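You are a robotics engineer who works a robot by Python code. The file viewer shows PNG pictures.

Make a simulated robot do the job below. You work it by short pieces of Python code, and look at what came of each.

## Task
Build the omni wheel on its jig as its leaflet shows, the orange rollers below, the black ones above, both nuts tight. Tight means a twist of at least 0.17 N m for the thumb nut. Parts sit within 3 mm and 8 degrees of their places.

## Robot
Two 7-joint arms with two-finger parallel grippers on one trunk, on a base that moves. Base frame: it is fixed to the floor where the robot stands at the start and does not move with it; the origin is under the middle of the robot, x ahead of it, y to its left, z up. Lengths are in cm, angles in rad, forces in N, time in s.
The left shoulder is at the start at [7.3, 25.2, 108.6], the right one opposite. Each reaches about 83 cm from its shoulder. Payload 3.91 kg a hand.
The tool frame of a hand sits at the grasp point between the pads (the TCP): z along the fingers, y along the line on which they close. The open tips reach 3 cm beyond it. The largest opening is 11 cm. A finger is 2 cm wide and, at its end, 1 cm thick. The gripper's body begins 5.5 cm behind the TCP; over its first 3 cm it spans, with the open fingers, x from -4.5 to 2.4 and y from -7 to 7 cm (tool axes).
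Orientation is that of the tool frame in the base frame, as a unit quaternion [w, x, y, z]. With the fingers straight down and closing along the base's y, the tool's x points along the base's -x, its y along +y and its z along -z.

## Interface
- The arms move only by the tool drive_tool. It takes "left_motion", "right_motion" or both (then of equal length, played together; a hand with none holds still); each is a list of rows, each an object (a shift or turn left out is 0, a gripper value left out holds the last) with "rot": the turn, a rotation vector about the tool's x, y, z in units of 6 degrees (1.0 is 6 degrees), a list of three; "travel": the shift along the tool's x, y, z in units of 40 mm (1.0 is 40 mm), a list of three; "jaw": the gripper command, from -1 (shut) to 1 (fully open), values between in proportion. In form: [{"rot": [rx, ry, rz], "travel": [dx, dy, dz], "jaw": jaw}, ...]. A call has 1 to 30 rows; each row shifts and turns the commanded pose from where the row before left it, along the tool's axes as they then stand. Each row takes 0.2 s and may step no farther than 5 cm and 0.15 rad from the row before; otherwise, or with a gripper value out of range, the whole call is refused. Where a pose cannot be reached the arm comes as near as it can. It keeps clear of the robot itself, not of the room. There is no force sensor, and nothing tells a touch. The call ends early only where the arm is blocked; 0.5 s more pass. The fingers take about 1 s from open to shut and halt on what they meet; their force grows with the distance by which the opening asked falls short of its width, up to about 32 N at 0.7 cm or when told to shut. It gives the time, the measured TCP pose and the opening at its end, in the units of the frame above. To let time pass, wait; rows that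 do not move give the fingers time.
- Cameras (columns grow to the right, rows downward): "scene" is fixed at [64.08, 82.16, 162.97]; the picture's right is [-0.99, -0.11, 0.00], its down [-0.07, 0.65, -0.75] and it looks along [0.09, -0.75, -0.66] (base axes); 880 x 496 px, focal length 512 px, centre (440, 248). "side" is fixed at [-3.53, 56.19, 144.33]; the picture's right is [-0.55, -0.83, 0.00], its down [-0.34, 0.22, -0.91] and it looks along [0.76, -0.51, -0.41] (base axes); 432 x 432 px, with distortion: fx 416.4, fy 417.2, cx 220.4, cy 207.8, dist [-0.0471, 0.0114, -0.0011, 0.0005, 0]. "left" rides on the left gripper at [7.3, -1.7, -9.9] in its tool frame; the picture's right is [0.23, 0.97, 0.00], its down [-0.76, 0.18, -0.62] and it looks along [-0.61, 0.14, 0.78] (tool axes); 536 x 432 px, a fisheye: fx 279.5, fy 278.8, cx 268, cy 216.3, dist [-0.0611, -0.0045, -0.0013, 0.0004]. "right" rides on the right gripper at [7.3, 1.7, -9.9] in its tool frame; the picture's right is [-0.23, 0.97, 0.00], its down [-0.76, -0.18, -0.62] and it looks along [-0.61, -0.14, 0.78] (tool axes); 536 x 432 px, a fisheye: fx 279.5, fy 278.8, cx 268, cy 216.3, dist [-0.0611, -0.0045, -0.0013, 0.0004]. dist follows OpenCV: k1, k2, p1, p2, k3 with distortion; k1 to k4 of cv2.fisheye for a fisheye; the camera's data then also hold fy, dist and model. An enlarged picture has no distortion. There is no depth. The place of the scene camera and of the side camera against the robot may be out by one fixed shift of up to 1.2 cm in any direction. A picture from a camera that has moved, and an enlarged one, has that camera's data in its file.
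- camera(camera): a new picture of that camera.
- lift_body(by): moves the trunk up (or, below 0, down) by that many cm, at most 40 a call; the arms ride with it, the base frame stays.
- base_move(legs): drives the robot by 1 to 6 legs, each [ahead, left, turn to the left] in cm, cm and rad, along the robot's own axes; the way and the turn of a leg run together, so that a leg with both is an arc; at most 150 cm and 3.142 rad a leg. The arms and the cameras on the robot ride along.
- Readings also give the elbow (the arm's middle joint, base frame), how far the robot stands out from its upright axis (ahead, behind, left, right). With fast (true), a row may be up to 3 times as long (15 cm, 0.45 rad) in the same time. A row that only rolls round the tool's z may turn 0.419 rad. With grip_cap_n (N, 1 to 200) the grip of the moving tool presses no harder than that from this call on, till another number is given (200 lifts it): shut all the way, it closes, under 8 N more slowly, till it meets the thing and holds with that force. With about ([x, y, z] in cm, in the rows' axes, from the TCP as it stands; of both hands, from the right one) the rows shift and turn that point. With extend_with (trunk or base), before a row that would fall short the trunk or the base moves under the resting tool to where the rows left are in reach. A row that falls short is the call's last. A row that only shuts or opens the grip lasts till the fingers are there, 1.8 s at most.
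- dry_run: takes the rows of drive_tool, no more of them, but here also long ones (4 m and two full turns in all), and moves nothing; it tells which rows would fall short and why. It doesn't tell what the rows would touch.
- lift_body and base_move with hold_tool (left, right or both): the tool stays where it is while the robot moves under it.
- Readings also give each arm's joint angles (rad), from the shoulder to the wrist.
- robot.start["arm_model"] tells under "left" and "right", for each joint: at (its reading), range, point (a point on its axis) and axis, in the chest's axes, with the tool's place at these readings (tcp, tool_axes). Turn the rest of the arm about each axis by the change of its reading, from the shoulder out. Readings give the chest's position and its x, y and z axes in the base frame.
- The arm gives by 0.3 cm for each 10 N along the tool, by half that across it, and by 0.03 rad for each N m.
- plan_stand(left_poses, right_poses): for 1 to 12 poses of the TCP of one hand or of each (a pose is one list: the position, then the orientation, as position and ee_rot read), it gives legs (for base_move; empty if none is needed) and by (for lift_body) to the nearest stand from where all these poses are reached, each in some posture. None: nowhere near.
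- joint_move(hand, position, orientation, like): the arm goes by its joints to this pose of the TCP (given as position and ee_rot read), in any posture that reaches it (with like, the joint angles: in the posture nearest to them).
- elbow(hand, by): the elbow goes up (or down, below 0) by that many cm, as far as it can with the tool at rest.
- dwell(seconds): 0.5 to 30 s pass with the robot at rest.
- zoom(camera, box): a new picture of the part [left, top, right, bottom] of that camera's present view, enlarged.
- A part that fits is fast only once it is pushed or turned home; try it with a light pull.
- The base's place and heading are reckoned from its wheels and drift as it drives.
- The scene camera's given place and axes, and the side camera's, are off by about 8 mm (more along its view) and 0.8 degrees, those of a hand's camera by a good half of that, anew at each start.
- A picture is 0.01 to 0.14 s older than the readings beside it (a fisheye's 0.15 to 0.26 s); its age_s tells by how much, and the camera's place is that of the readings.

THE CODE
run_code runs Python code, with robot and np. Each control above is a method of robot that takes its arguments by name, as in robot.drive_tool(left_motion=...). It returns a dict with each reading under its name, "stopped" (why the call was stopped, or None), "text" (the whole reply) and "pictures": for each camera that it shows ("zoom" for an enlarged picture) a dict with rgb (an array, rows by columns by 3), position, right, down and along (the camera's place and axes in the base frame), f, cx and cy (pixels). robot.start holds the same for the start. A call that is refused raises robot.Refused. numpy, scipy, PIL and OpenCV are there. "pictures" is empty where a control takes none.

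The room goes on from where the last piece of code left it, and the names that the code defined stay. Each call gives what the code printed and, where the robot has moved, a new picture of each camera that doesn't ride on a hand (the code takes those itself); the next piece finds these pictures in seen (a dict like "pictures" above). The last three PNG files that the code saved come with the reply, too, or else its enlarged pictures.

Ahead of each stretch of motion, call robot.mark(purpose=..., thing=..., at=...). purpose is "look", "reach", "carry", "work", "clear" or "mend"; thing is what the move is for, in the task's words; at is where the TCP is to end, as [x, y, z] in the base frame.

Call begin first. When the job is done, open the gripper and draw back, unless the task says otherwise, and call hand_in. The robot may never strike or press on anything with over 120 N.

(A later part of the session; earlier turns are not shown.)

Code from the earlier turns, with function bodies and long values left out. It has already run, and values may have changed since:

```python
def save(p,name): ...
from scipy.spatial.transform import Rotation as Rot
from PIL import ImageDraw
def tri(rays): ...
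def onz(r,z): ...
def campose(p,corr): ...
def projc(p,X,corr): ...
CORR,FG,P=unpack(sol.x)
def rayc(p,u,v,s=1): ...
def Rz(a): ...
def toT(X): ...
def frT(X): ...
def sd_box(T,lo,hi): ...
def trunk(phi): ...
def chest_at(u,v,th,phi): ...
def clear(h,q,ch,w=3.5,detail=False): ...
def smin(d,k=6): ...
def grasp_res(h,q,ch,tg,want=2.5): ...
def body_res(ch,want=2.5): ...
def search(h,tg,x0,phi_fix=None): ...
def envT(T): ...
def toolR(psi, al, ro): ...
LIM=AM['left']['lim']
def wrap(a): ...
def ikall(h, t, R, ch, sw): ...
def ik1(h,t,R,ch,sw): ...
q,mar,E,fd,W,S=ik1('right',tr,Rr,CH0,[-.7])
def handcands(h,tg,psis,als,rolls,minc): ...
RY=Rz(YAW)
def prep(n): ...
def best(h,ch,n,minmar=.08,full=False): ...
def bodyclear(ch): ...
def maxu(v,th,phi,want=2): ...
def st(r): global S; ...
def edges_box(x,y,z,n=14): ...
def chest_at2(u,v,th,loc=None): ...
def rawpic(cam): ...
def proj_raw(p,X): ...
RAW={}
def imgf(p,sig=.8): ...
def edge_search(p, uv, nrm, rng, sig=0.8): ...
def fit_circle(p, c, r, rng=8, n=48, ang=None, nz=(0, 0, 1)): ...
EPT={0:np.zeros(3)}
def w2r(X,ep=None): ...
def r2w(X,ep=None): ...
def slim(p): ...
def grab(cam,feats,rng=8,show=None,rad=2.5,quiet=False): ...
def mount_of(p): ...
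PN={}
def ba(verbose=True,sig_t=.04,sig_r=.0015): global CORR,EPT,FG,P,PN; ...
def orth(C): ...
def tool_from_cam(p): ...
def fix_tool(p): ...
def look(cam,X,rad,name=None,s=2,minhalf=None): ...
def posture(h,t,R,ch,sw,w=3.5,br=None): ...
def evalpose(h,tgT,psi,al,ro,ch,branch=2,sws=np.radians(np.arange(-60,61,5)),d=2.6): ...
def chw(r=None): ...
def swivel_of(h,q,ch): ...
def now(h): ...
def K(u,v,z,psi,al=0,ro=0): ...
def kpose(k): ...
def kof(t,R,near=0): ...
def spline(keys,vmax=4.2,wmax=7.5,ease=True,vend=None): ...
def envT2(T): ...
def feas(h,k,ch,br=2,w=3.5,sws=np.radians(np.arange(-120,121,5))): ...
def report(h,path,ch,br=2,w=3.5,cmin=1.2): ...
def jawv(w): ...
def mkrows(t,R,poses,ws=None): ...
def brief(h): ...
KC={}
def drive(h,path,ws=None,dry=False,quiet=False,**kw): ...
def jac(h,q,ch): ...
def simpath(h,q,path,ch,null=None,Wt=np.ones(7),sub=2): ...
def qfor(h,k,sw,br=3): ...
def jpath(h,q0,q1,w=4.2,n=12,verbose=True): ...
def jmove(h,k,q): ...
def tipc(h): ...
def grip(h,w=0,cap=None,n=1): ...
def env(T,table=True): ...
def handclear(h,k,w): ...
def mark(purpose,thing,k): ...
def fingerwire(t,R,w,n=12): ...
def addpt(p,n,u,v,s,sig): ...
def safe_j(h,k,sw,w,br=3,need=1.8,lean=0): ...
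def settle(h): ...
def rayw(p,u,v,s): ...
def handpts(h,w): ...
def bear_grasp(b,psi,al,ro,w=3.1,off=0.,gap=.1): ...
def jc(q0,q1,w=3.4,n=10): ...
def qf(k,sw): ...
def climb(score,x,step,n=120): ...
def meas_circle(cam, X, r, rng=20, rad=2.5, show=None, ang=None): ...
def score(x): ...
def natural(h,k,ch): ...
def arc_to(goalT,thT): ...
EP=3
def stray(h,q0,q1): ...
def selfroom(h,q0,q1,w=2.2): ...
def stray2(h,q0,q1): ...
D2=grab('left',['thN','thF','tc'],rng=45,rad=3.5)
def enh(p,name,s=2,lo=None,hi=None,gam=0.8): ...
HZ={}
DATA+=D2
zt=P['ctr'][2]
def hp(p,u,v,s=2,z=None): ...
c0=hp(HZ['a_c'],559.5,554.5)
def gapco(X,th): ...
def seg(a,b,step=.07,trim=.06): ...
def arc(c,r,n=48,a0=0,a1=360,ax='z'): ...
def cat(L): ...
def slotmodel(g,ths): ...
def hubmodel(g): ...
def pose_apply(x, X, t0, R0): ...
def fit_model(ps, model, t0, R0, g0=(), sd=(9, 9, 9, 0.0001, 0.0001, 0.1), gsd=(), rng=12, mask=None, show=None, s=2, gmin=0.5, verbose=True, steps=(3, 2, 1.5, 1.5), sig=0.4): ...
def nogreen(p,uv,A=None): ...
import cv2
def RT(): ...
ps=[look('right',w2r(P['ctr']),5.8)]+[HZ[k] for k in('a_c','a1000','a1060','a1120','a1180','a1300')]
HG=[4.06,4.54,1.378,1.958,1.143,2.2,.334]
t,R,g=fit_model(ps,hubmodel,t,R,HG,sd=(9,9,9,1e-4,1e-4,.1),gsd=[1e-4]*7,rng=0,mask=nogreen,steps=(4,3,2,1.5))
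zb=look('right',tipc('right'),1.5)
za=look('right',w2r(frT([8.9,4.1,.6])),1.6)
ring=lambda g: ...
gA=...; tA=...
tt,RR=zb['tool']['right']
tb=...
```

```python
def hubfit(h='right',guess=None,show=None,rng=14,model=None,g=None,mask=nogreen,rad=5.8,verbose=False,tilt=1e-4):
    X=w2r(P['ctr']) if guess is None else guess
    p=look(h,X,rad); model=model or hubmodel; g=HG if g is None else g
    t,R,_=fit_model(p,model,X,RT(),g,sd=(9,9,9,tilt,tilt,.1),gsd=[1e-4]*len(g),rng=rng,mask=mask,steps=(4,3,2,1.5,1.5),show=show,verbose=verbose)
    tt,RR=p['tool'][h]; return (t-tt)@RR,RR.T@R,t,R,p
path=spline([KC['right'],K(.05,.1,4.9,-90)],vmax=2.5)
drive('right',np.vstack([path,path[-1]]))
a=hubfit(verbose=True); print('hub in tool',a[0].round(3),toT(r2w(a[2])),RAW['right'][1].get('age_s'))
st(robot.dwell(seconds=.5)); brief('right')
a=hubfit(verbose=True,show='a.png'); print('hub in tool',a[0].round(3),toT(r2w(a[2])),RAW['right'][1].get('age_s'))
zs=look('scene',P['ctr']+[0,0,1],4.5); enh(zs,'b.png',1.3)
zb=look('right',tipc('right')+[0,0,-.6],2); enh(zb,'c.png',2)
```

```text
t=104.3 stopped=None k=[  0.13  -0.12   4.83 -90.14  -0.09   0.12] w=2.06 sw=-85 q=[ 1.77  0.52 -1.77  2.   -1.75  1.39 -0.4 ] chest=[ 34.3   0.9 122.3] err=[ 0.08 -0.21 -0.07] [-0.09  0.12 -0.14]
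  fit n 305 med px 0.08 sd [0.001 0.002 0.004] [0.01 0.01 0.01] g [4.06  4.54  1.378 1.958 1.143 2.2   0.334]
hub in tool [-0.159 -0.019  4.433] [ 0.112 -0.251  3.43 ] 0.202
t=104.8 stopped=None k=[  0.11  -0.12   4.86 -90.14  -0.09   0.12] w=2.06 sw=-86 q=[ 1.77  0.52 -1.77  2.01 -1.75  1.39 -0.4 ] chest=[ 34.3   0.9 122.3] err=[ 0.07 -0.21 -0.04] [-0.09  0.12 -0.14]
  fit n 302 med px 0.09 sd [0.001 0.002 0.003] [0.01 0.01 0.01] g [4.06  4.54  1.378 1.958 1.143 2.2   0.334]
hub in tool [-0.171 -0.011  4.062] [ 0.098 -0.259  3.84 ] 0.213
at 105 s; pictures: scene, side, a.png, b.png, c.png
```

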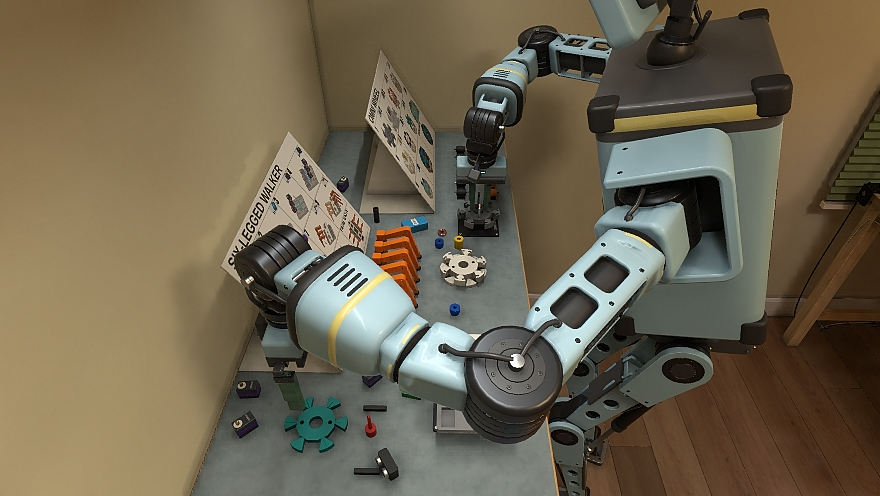

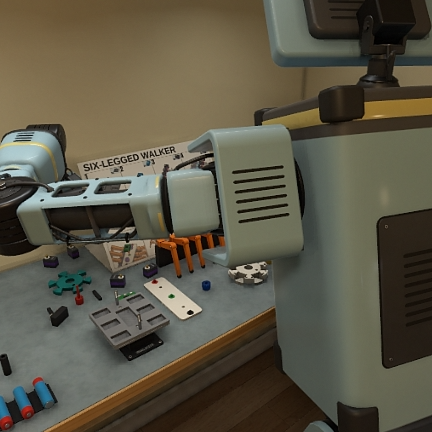

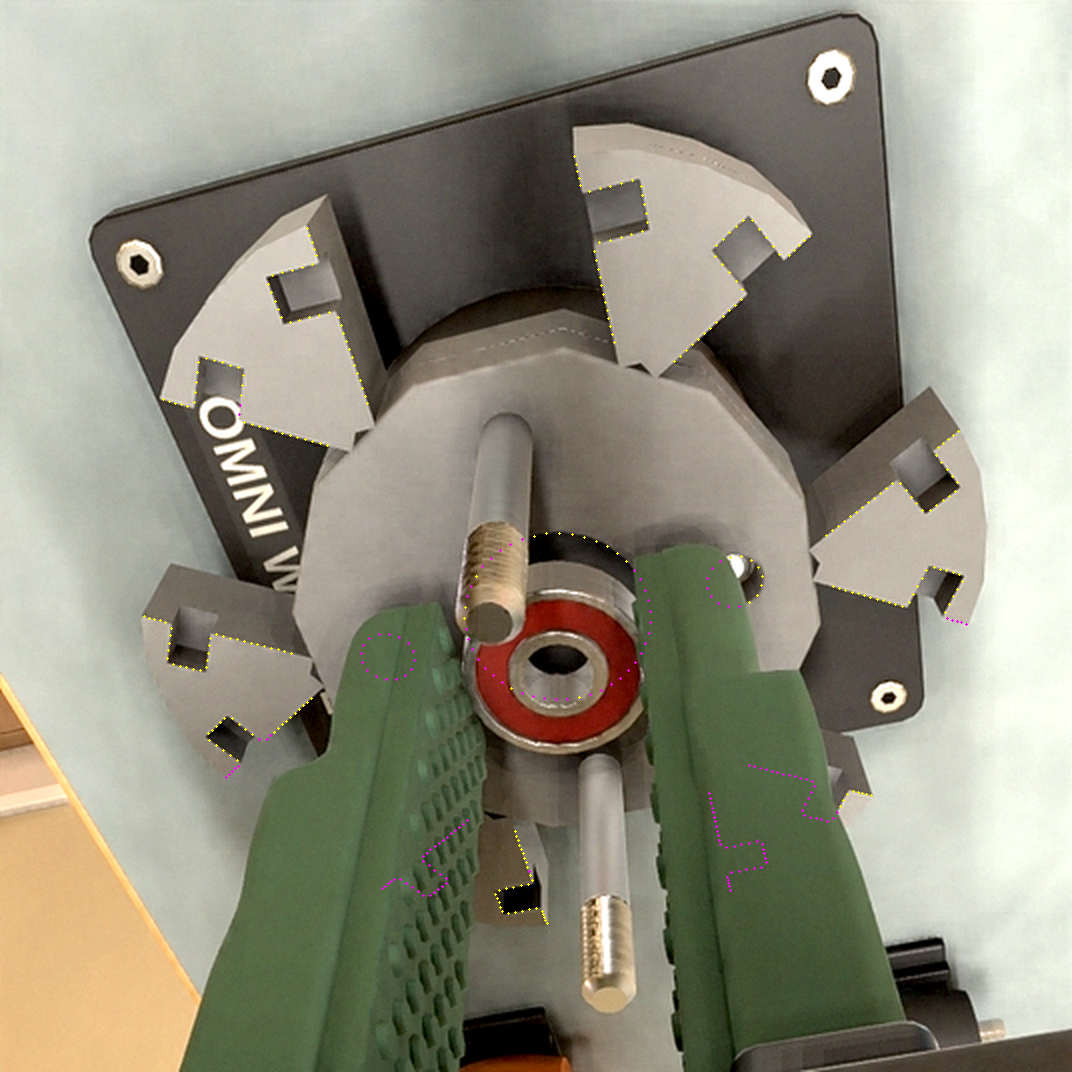

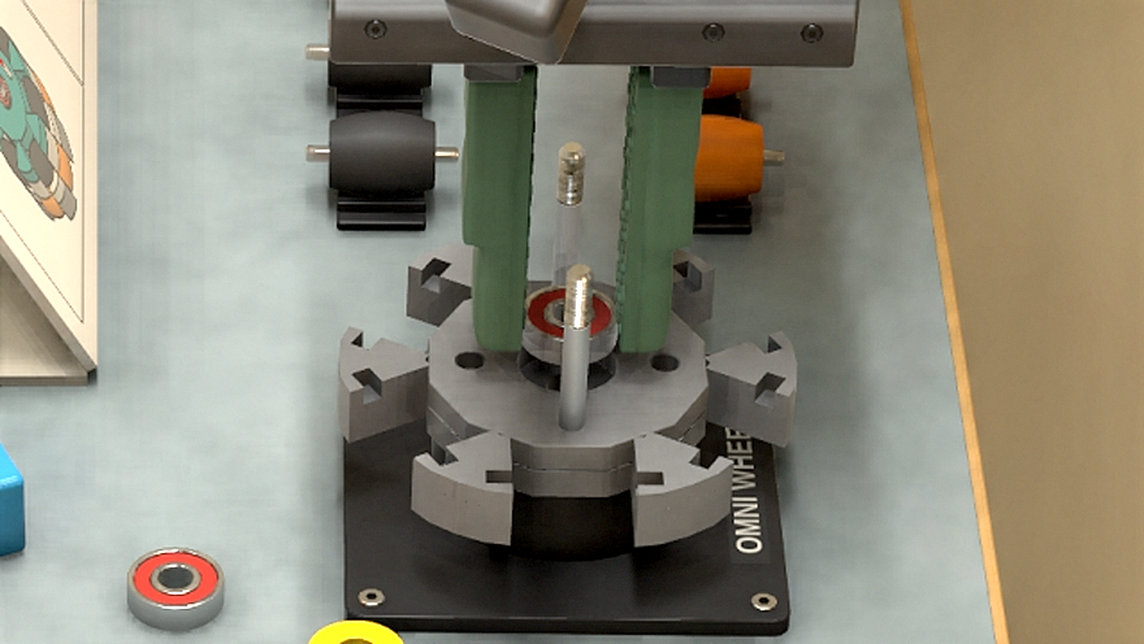

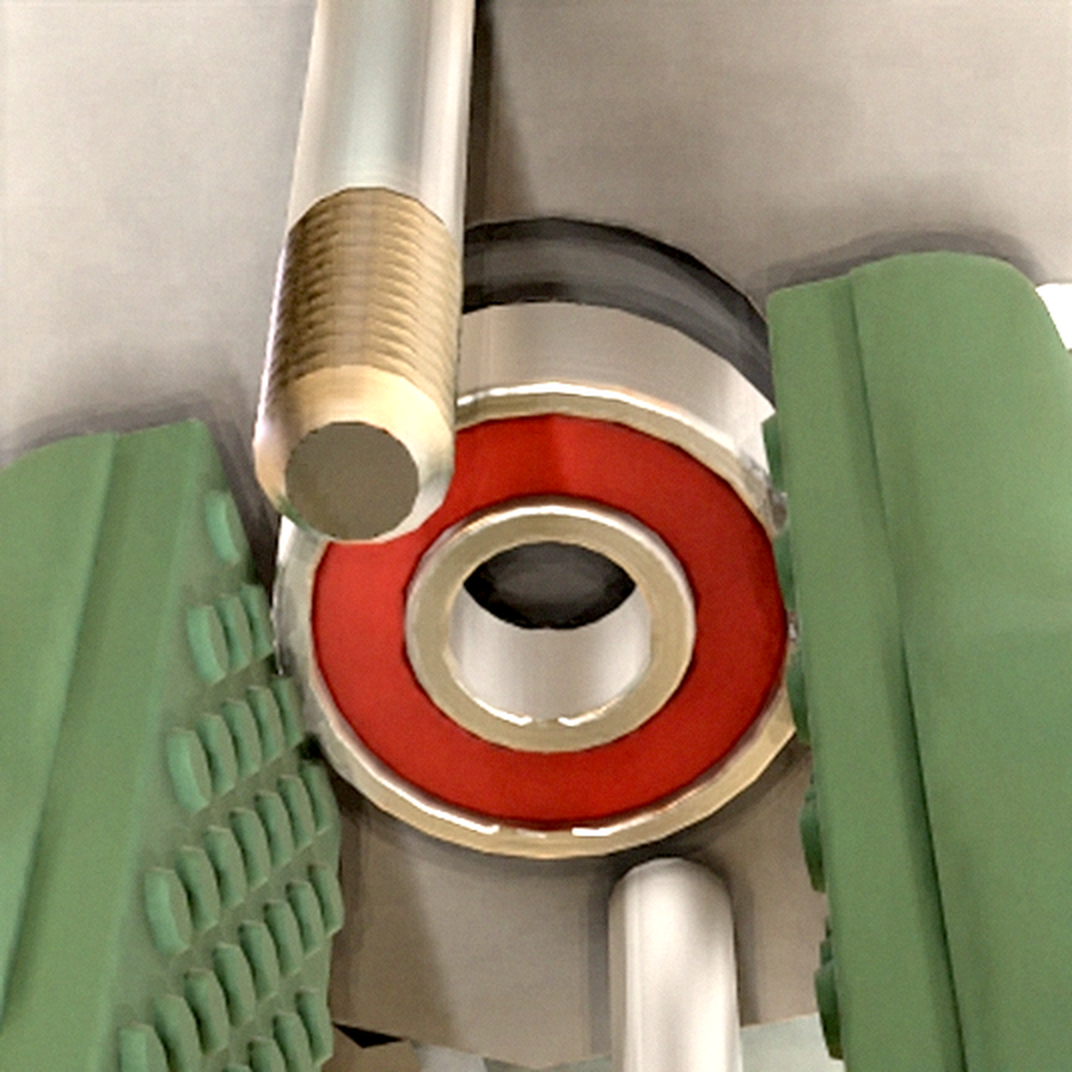

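```python
def rel_ray(p,hub_t,hub_R,X):
    o,_=campose(p,CORR); return (o-hub_t)@hub_R,((X-o)/np.linalg.norm(X-o))@hub_R
zs=look('scene',P['ctr']+[0,0,.5],4.5)
ts,Rs,_=fit_model(zs,hubmodel,P['ctr'],RY,HG,sd=(9,9,1e-4,1e-4,1e-4,.1),gsd=[1e-4]*7,rng=6,mask=nogreen,show='a.png',s=1.3)
print('hub scene',toT(ts),np.degrees(Rot.from_matrix(RY.T@Rs).as_rotvec()))
tsb,_,g1=fit_model(zs,ring,ts+RY@[0,.1,1.45],RY,[.945,.555],sd=(9,9,1e-4,1e-4,1e-4,1e-4),gsd=[.03,.03],rng=6,mask=nogreen,show='b.png',s=1.3)
tt,RR=zb['tool']['right']
tb,Rb,gb=fit_model(zb,ring,tt+RR[:,2]*2.52,RT(),[.94,.56],sd=(9,9,1e-4,1e-4,1e-4,1e-4),gsd=[.1,.1],rng=12,mask=nogreen)
print('held',((tb-tt)@RR).round(3))
X,e=tri([rel_ray(zs,ts,Rs,tsb),rel_ray(zb,a[2],a[3],tb)]); print('bearing top rel hub',X,e,'in tool',(a[2]+a[3]@X-tt)@RR)
```

```text
fit n 326 med px 0.22 sd [0.002 0.002 0.   ] [0.01 0.01 0.02] g [4.06  4.54  1.378 1.958 1.143 2.2   0.334]
hub scene [ 0.032 -0.028  3.714] [ 0.004 -0.    -0.079]
  fit n 80 med px 0.28 sd [0.003 0.004 0.   ] [0.01 0.01 0.01] g [0.941 0.563]
  fit n 84 med px 0.29 sd [0.001 0.001 0.   ] [0.01 0.01 0.01] g [0.938 0.561]
held [-0.031  0.029  2.52 ]
bearing top rel hub [0.021 0.044 1.374] [0.0, 0.0] in tool [-0.129  0.006  2.688]
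at 105 s; pictures: a.png, b.png
```

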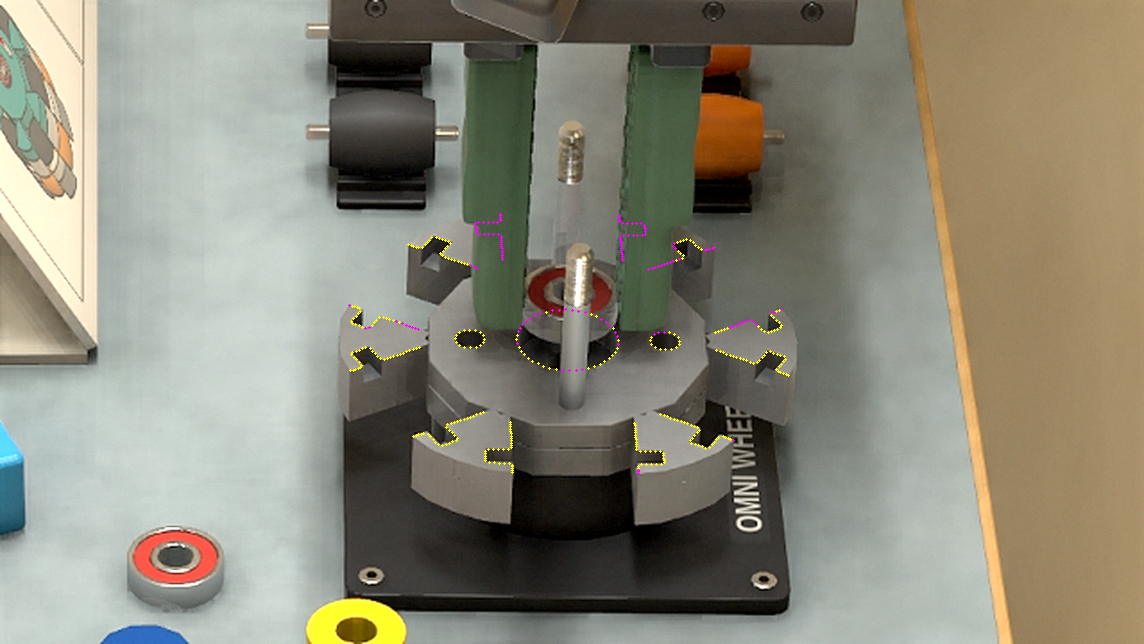

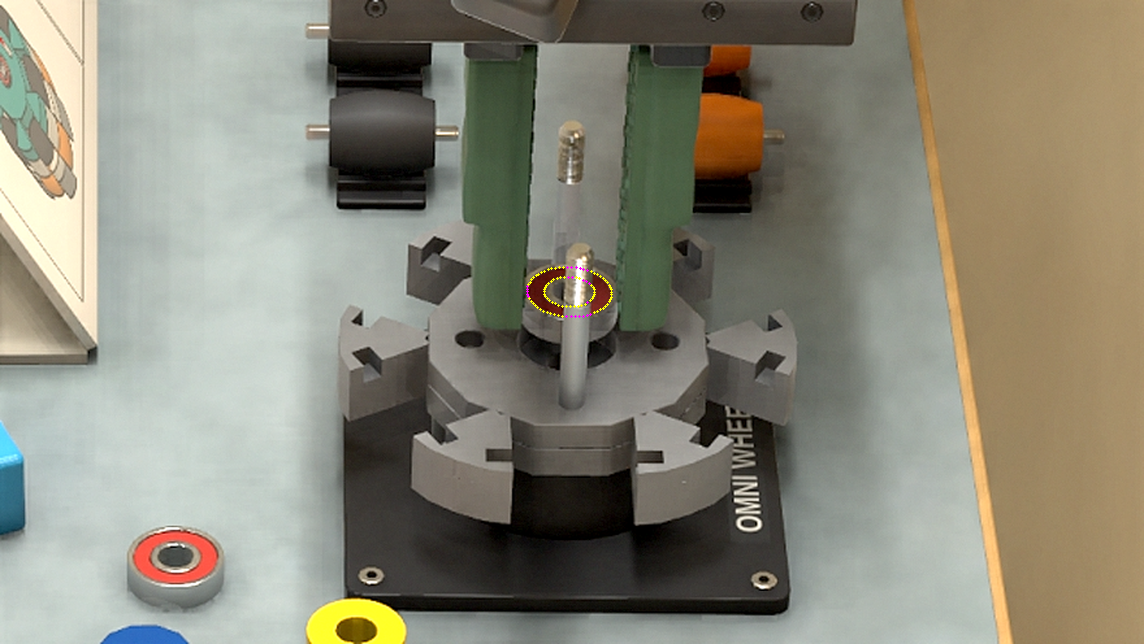

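```python
RG=[.951,.569]
def rest(h='right',s=.5): st(robot.dwell(seconds=s))
def nudge(h,d,n=1,ws=None,wait=True,**kw):
    k0=KC[h].copy(); d=np.r_[d,np.zeros(6-len(d))]; drive(h,np.array([k0+d*(i+1)/n for i in range(n)]),ws=ws,quiet=True,**kw)
    if wait: rest(h)
    brief(h)
def bear_rel(zg,h='right',show=None):
    a=hubfit(h); zb=look(h,a[2]+[0,0,zg],2); tt,RR=zb['tool'][h]
    tb,Rb,_=fit_model(zb,ring,a[2]+[0,0,zg],RT(),RG,sd=(9,9,9,.1,.1,1e-4),gsd=[1e-4,1e-4],rng=25,mask=nogreen,verbose=False,show=show)
    print('hub in tool',a[0].round(3),'bearing rel hub',((tb-a[2])@a[3]).round(3),'tilt',np.degrees(Rot.from_matrix(a[3].T@Rb).as_rotvec()).round(1),'in tool',((tb-tt)@RR).round(3))
mark('work','bearing',K(0,0,3.9,-90))
k0=KC['right'].copy()
drive('right',np.array([k0+[-.021,-.044,-.4,0,0,0],k0+[-.021,-.044,-.7,0,0,0],k0+[-.021,-.044,-1.0,0,0,0]]),quiet=True); rest(); brief('right')
bear_rel(.38,show='a.png')
zs=look('scene',P['ctr']+[0,0,.5],4.5); enh(zs,'b.png',1.3)
```

```text
t=106.2 stopped=None k=[  0.12  -0.05   3.91 -90.2   -0.08   0.13] w=2.06 sw=-86 q=[ 1.76  0.51 -1.78  2.   -1.77  1.38 -0.4 ] chest=[ 34.3   0.9 122.3] err=[ 0.1  -0.1   0.01] [-0.08  0.13 -0.2 ]
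hub in tool [-0.207 -0.02   3.144] bearing rel hub [0.032 0.108 0.509] tilt [ 0.5  0.4 -0. ] in tool [-0.099  0.01   2.636]
at 106 s; pictures: scene, side, a.png, b.png
```

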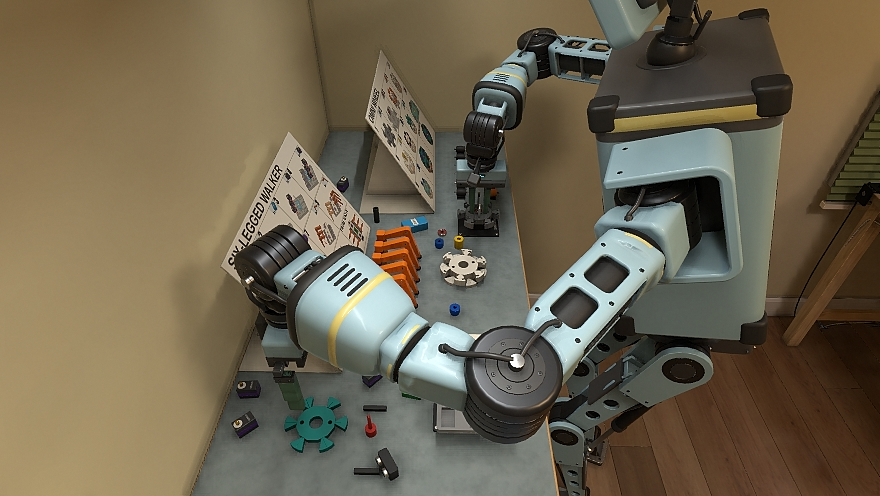

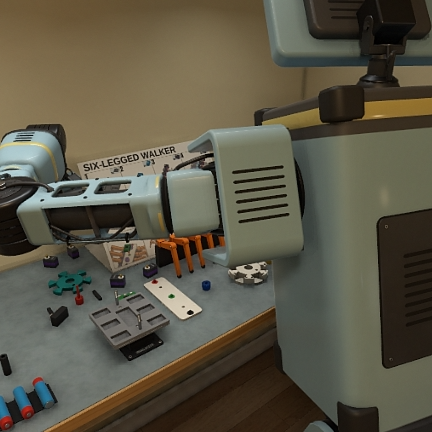

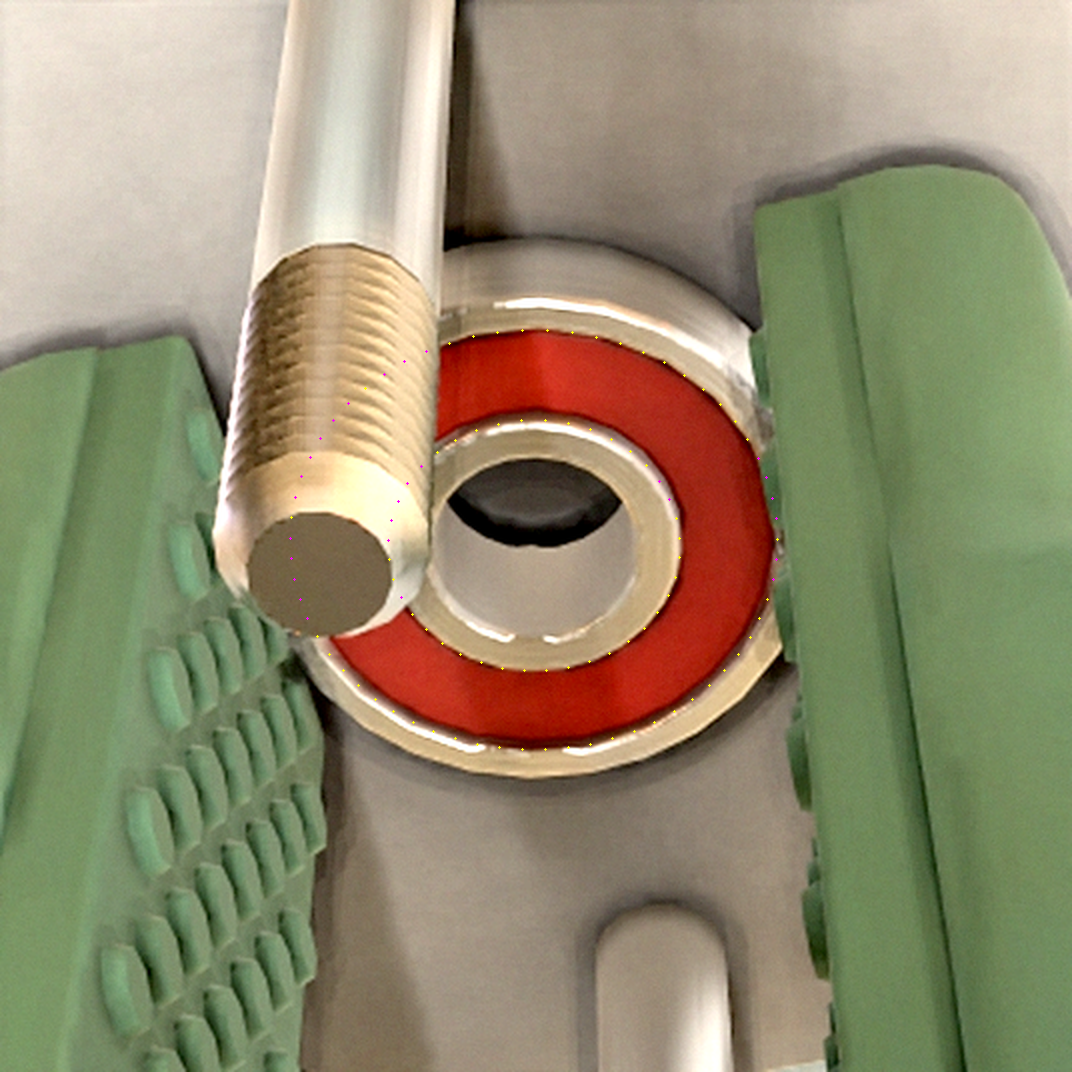

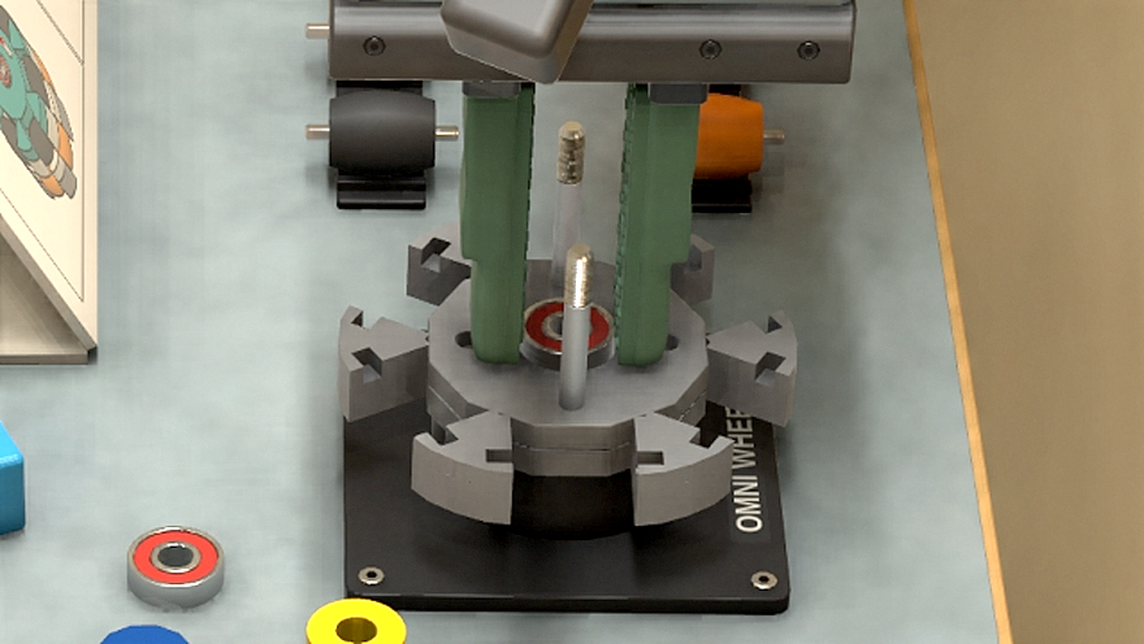

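```python
k0=KC['right'].copy()
drive('right',np.array([k0+[0,-.04,-.08,0,0,0]]),quiet=True)
grip('right',3.0); rest()
bear_rel(.1,show='a.png')
zs=look('scene',P['ctr']+[0,0,.5],4.5); enh(zs,'b.png',1.3)
```

```text
t=107.5 stopped=None k=[ -0.    -0.14   3.82 -89.67  -0.17   0.11] w=2.97 sw=-86 q=[ 1.75  0.51 -1.78  2.   -1.77  1.37 -0.41] chest=[ 34.3   0.9 122.3] err=[-0.02 -0.14  0.  ] [-0.17  0.11  0.33]
hub in tool [-0.112 -0.029  3.054] bearing rel hub [ 0.026 -0.037 -0.048] tilt [-0.5  0.5 -0. ] in tool [-0.15  -0.003  3.102]
at 108 s; pictures: scene, side, a.png, b.png
```

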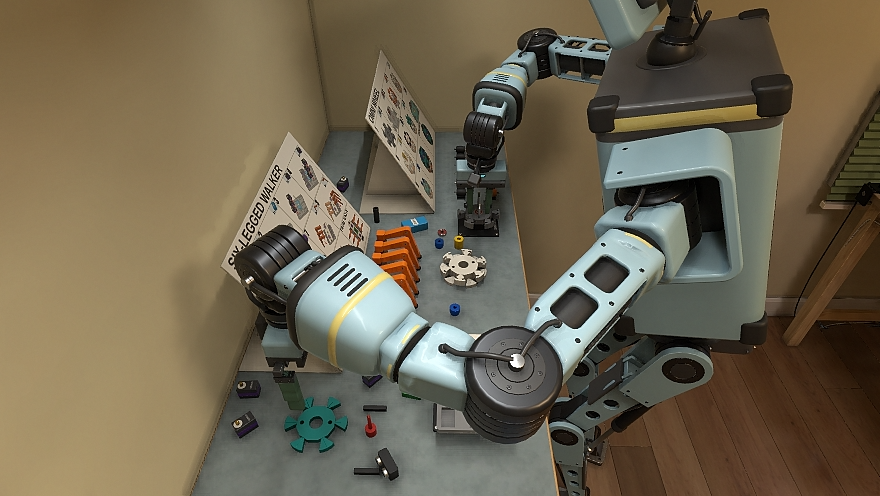

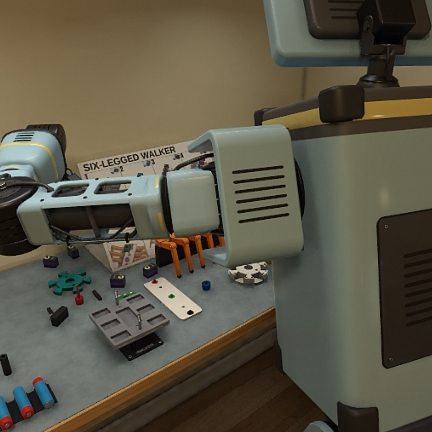

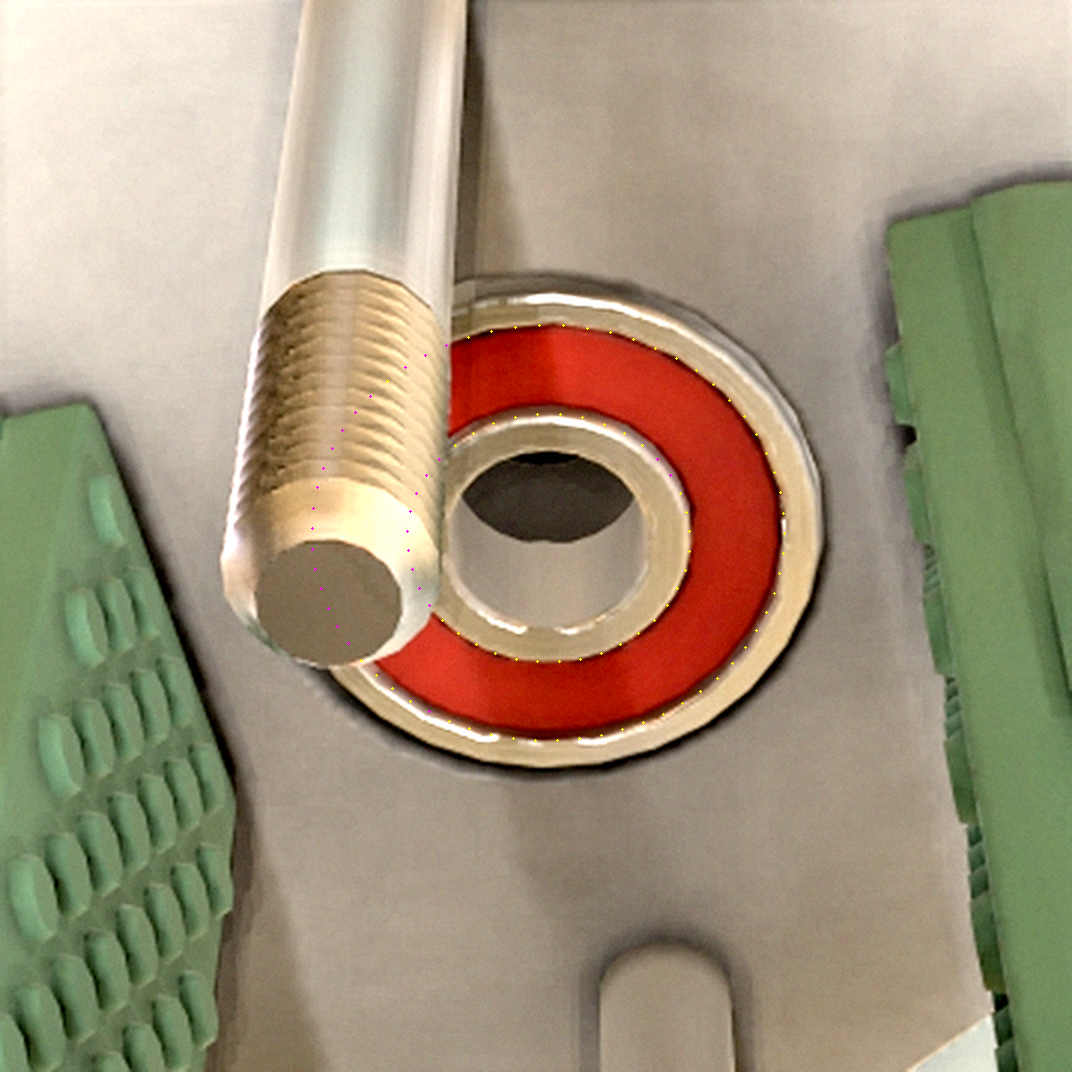

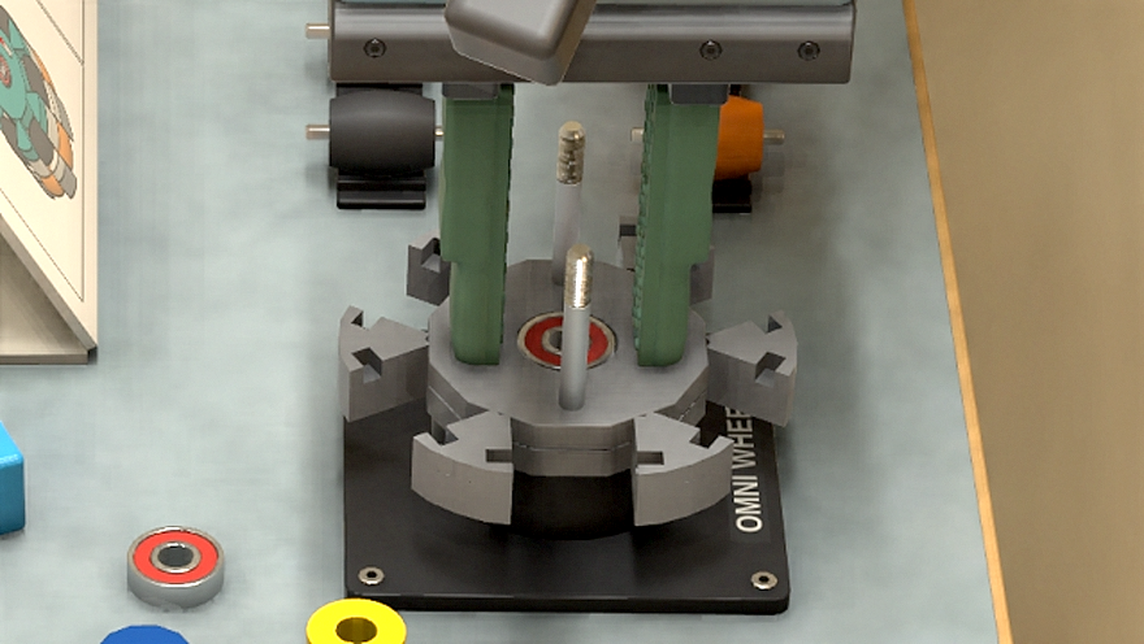

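```python
for n in ['o%d'%i for i in range(6)]+['b%d'%i for i in range(6)]: print(n,toT(P[n]).round(2))
# slot depth and hub thickness from the earlier picture
def depth_below(p,top,low):
    A=onz(rayw(p,*top,2),frT([0,0,3.463])[2]); o,d=rayw(p,*low,2); X,e=tri([(o,d),(A,np.array([0,0,1.]))]); return round(A[2]-X[2],3),e
print('slot',depth_below(HZ['a1000'],(538,413),(527,396)),depth_below(HZ['a1000'],(589,481),(575,462)),depth_below(HZ['a1180'],(476,431),(491,406)),depth_below(HZ['a1300'],(695,497),(686,461)),'thick',depth_below(HZ['a1000'],(583,375),(546,321)),depth_below(HZ['a1300'],(747,512),(716,414)))
zs=look('scene',frT([0,-22,1.3]),11); enh(zs,'b.png',1.3)
zs=look('scene',frT([4,-12,1.3]),2,minhalf=12); enh(zs,'a.png',1.3)
```

```text
o0 [ -5.85 -11.8    1.21]
o1 [ -5.87 -16.29   1.21]
o2 [ -5.87 -20.91   1.21]
o3 [ -5.87 -25.25   1.21]
o4 [ -5.86 -29.74   1.21]
o5 [ -5.88 -34.19   1.21]
b0 [  2.11 -11.81   1.21]
b1 [  2.1  -16.28   1.21]
b2 [  2.09 -20.91   1.21]
b3 [  2.1  -25.27   1.21]
b4 [  2.08 -29.72   1.21]
b5 [  2.09 -34.21   1.21]
slot (np.float64(0.428), [0.0, 0.0]) (np.float64(0.474), [0.0, 0.0]) (np.float64(0.478), [0.0, 0.0]) (np.float64(0.51), [0.01, 0.01]) thick (np.float64(1.434), [0.01, 0.01]) (np.float64(1.448), [0.01, 0.01])
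at 108 s; pictures: b.png, a.png
```

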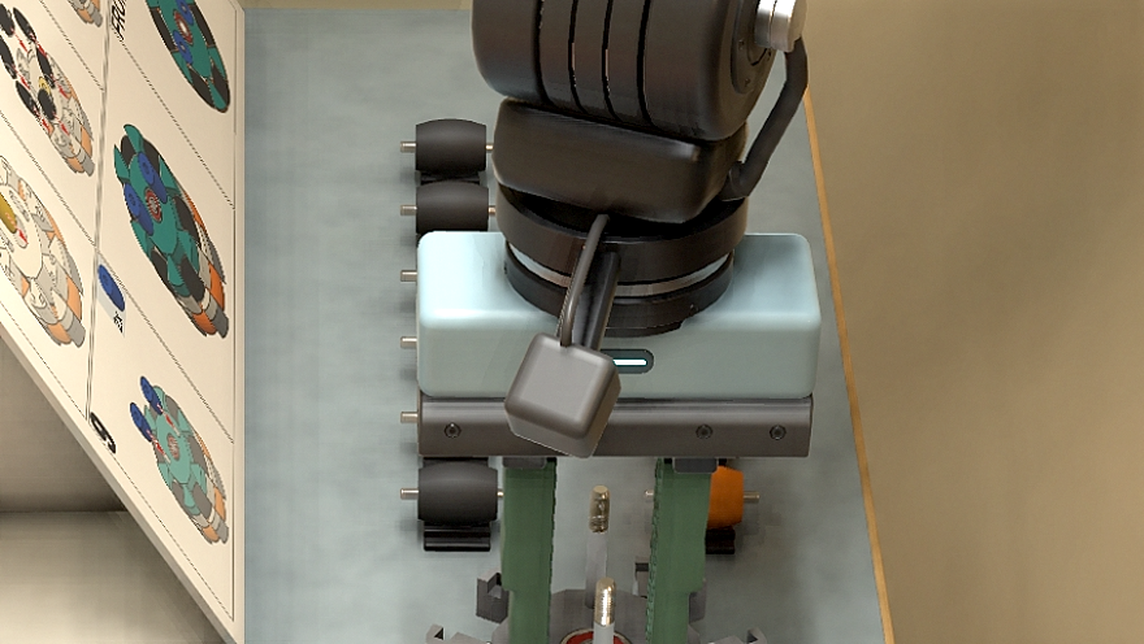

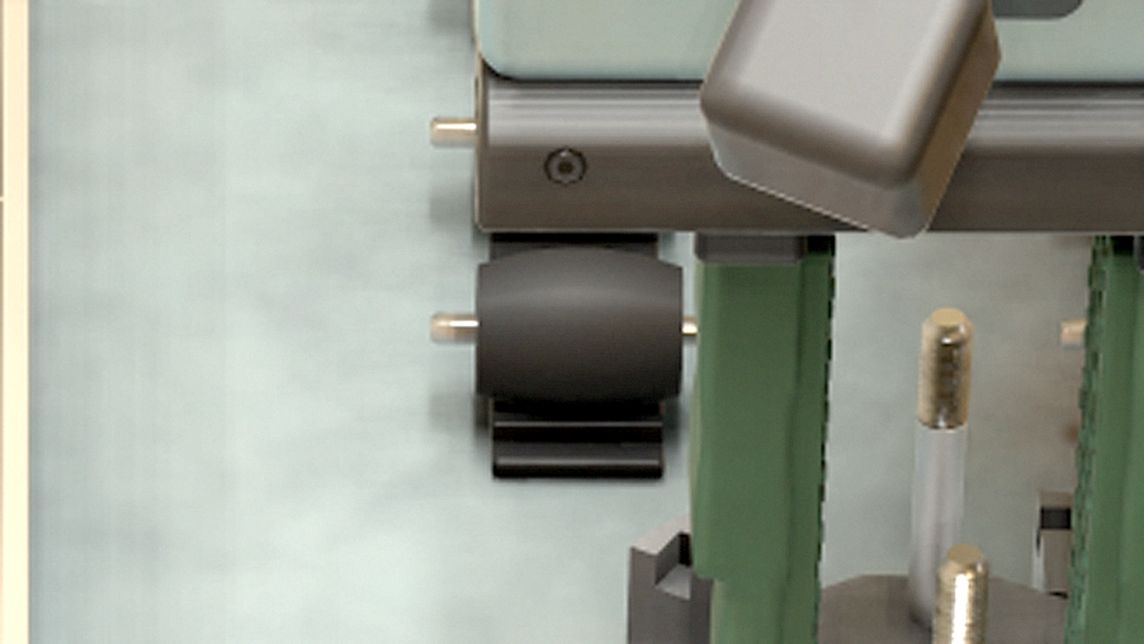

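```python
def go(h,keys,w=None,vmax=4.2,wait=False,ease=True,chk=True,wmax=7.5,**kw):
    path=spline([KC[h]]+list(keys),vmax=vmax,wmax=wmax,ease=ease)
    if chk:
        Q=simpath(h,np.array(S[h+'_joint angles']),path,chw()); mar=np.minimum(Q-LIM[:,0],LIM[:,1]-Q).min(0)
        if mar.min()<.08: print('margin',mar.round(2)); raise RuntimeError('near joint end')
    drive(h,path,ws=w,quiet=True,**kw)
    if wait: rest(h)
    brief(h)
mark('reach','orange roller',K(-4.13,-11.8,1.45,-90))
k0=KC['right']
go('right',[K(k0[0],-1.0,5.4,-90),K(k0[0]-.1,-4.4,6.2,-90),K(-3.4,-10.3,5.2,-90),K(-4.13,-11.8,3.4,-90)],w=3.3,wait=True)
z=look('right',w2r(frT([-4.13,-11.8,1.2])),2.6); enh(z,'a.png',2)
save(RAW['right'][1],'rt.png')
zs=look('scene',frT([-4.13,-11.8,2]),3,minhalf=12); enh(zs,'b.png',1.3)
```

```text
t=110.1 stopped=None k=[ -4.01 -12.15   3.4  -89.66  -0.18   0.15] w=3.26 sw=-83 q=[ 1.77  0.88 -1.82  2.11 -1.79  1.33 -0.66] chest=[ 34.3   0.7 122.2] err=[ 0.12 -0.34 -0.  ] [-0.18  0.15  0.34]
at 110 s; pictures: scene, side, a.png, rt.png, b.png
```

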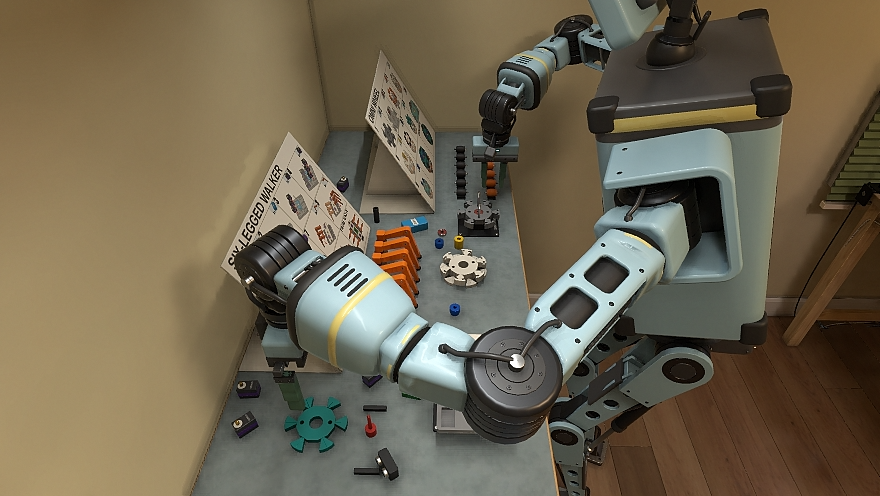

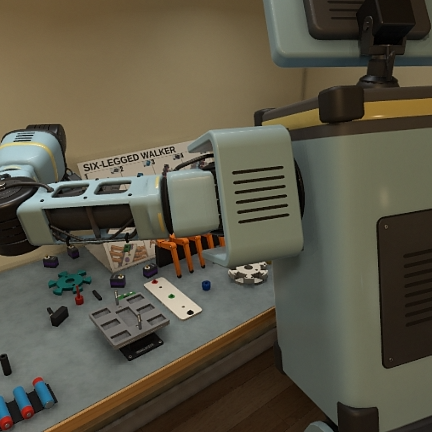

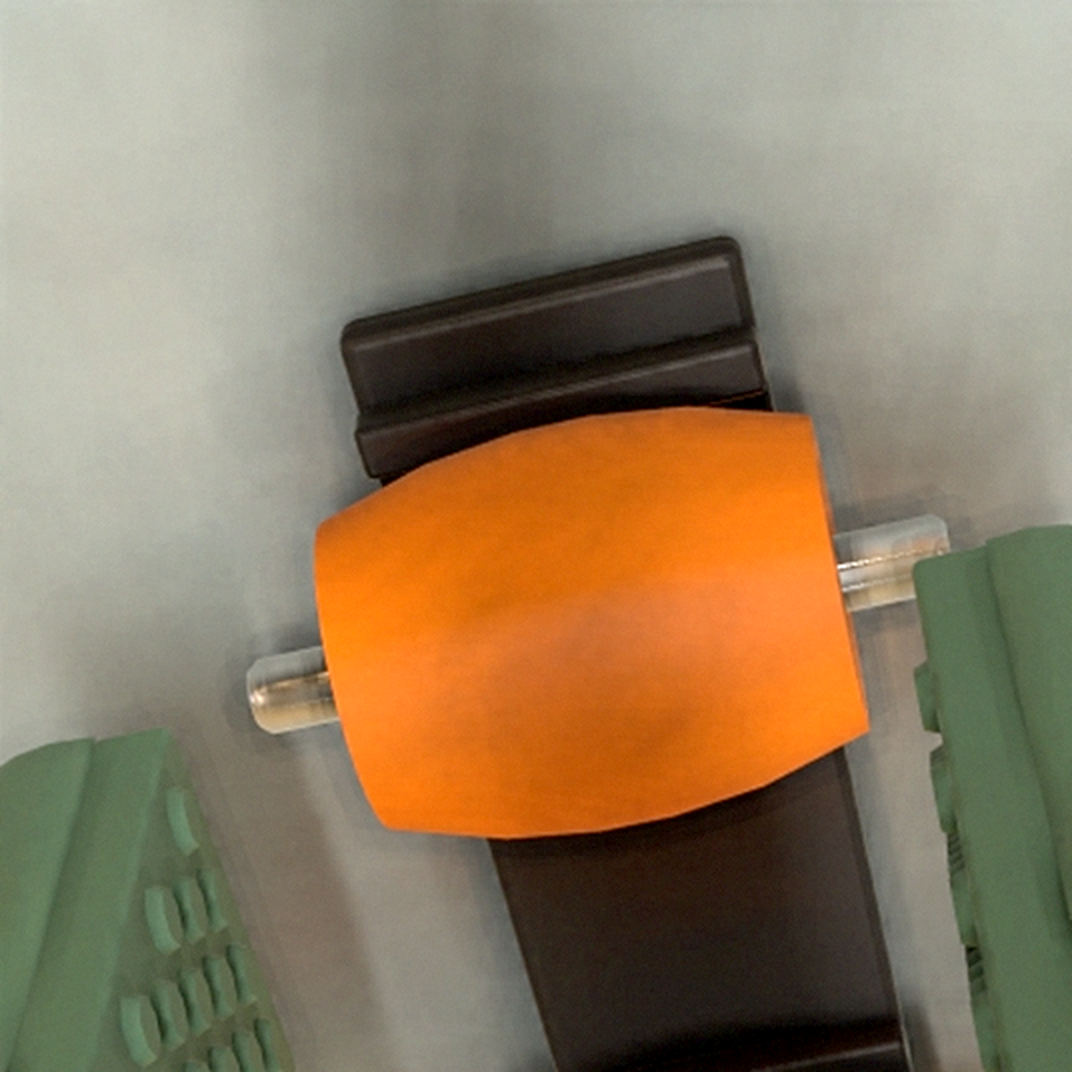

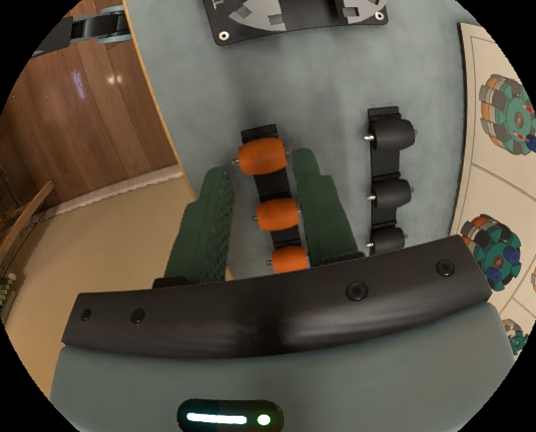

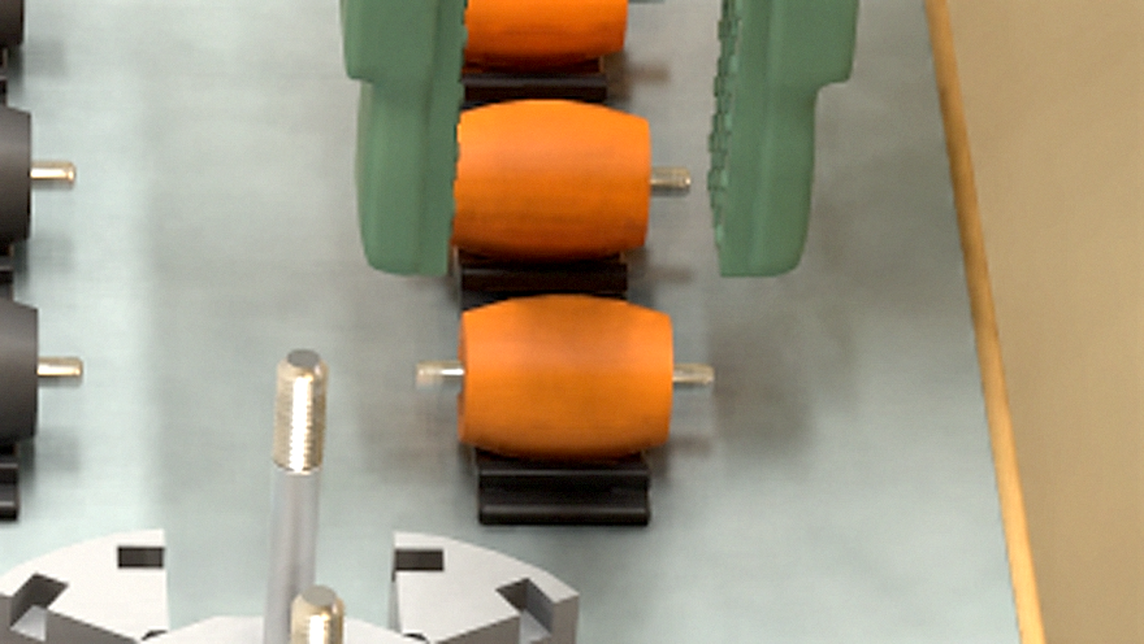

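```python
def rollermodel(o,pins=True):
    # axis along x; o: camera place in the roller's frame
    ph0=np.arctan2(o[2],o[1]); rho=np.hypot(o[1],o[2])
    def m(g):
        R0,Re,L,rp,Lp=g[:5]; out=[]
        def sil(t,sg,r,dr):
            ph=ph0+sg*np.arccos((r-dr*(t-o[0]))/rho); return np.c_[t,r*np.cos(ph),r*np.sin(ph)]
        for sg in(1,-1):
            f=lambda t: sil(t,sg,R0-(R0-Re)*(t/L)**2,-2*(R0-Re)*t/L**2); t=np.linspace(-L+.1,L-.1,26); A=f(t); d=f(t+.01)-A; out.append((A,d/np.linalg.norm(d,axis=1)[:,None]))
            ph=ph0+np.radians(np.linspace(-72,72,22)); out.append((np.c_[np.full(22,sg*L),Re*np.cos(ph),Re*np.sin(ph)],np.c_[0*ph,-np.sin(ph),np.cos(ph)]))
            if pins:
                for s2 in(1,-1):
                    t=sg*np.linspace(L+.15,Lp-.1,4); out.append((sil(t,s2,rp+0*t,0*t),np.tile([1.,0,0],(4,1))))
                ph=ph0+np.radians([-35,0,35]); out.append((np.c_[np.full(3,sg*Lp),(rp-.03)*np.cos(ph),(rp-.03)*np.sin(ph)],np.c_[0*ph,-np.sin(ph),np.cos(ph)]))
        return cat(out)
    return m
def rollfit(p,X,R,g,sd=(9,9,9,1e-4,1e-4,.1),gsd=None,rng=25,show=None,pins=True,s=2,verbose=True,mask=nogreen,gmin=.4):
    for it in range(2):
        o=(campose(p,CORR)[0]-X)@R
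        X,R,g2=fit_model(p,rollermodel(o,pins),X,R,g,sd=sd,gsd=[1e-4]*5 if gsd is None else gsd,rng=rng if it==0 else 0,mask=mask,steps=(6,4,3) if it==0 else (2.5,2,1.5),show=show if it else None,verbose=verbose and it==1,s=s,gmin=gmin,sig=.6)
        if gsd is not None: g=g2
    return X,R,g2
G0=[.95,.76,1.2,.175,1.72]
Xs,Rs_,gs=rollfit(zs,frT([-4.13,-11.8,1.21]),RY,G0,sd=(9,9,1e-4,1e-4,1e-4,1e-4),gsd=[.1]*5,rng=12,show='b.png',s=1.3)
print('scene',toT(Xs))
tt,RR=z['tool']['right']
Xh,Rh,gh=rollfit(z,w2r(frT([-4.13,-11.8,1.21])),RT(),G0,sd=(9,9,1e-4,1e-4,1e-4,.1),gsd=[.1]*5,rng=45,show='a.png')
print('hand',toT(r2w(Xh)),(Xh-tt)@RR,np.degrees(Rot.from_matrix(RT().T@Rh).as_rotvec()))
Xh,Rh,_=rollfit(z,Xh,Rh,gs,rng=0)
print('hand, scene dims',toT(r2w(Xh)),(Xh-tt)@RR,np.degrees(Rot.from_matrix(RT().T@Rh).as_rotvec()))
```

```text
fit n 84 med px 0.26 sd [0.002 0.005 0.   ] [0.01 0.01 0.01] g [1.    0.731 1.336 0.083 1.817]
scene [ -3.943 -11.878   1.21 ]
  fit n 108 med px 0.2 sd [0.001 0.001 0.   ] [0.01 0.01 0.06] g [1.045 0.799 1.298 0.199 1.765]
hand [ -3.931 -12.198   1.21 ] [-0.069  0.048  5.137] [-0.    0.    0.05]
  fit n 50 med px 0.22 sd [0.002 0.007 0.013] [0.01 0.01 0.15] g [1.    0.731 1.336 0.083 1.817]
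hand, scene dims [ -3.978 -12.345   0.897] [-0.215  0.002  5.451] [-0.     0.    -0.262]
at 110 s; pictures: b.png, a.png
```

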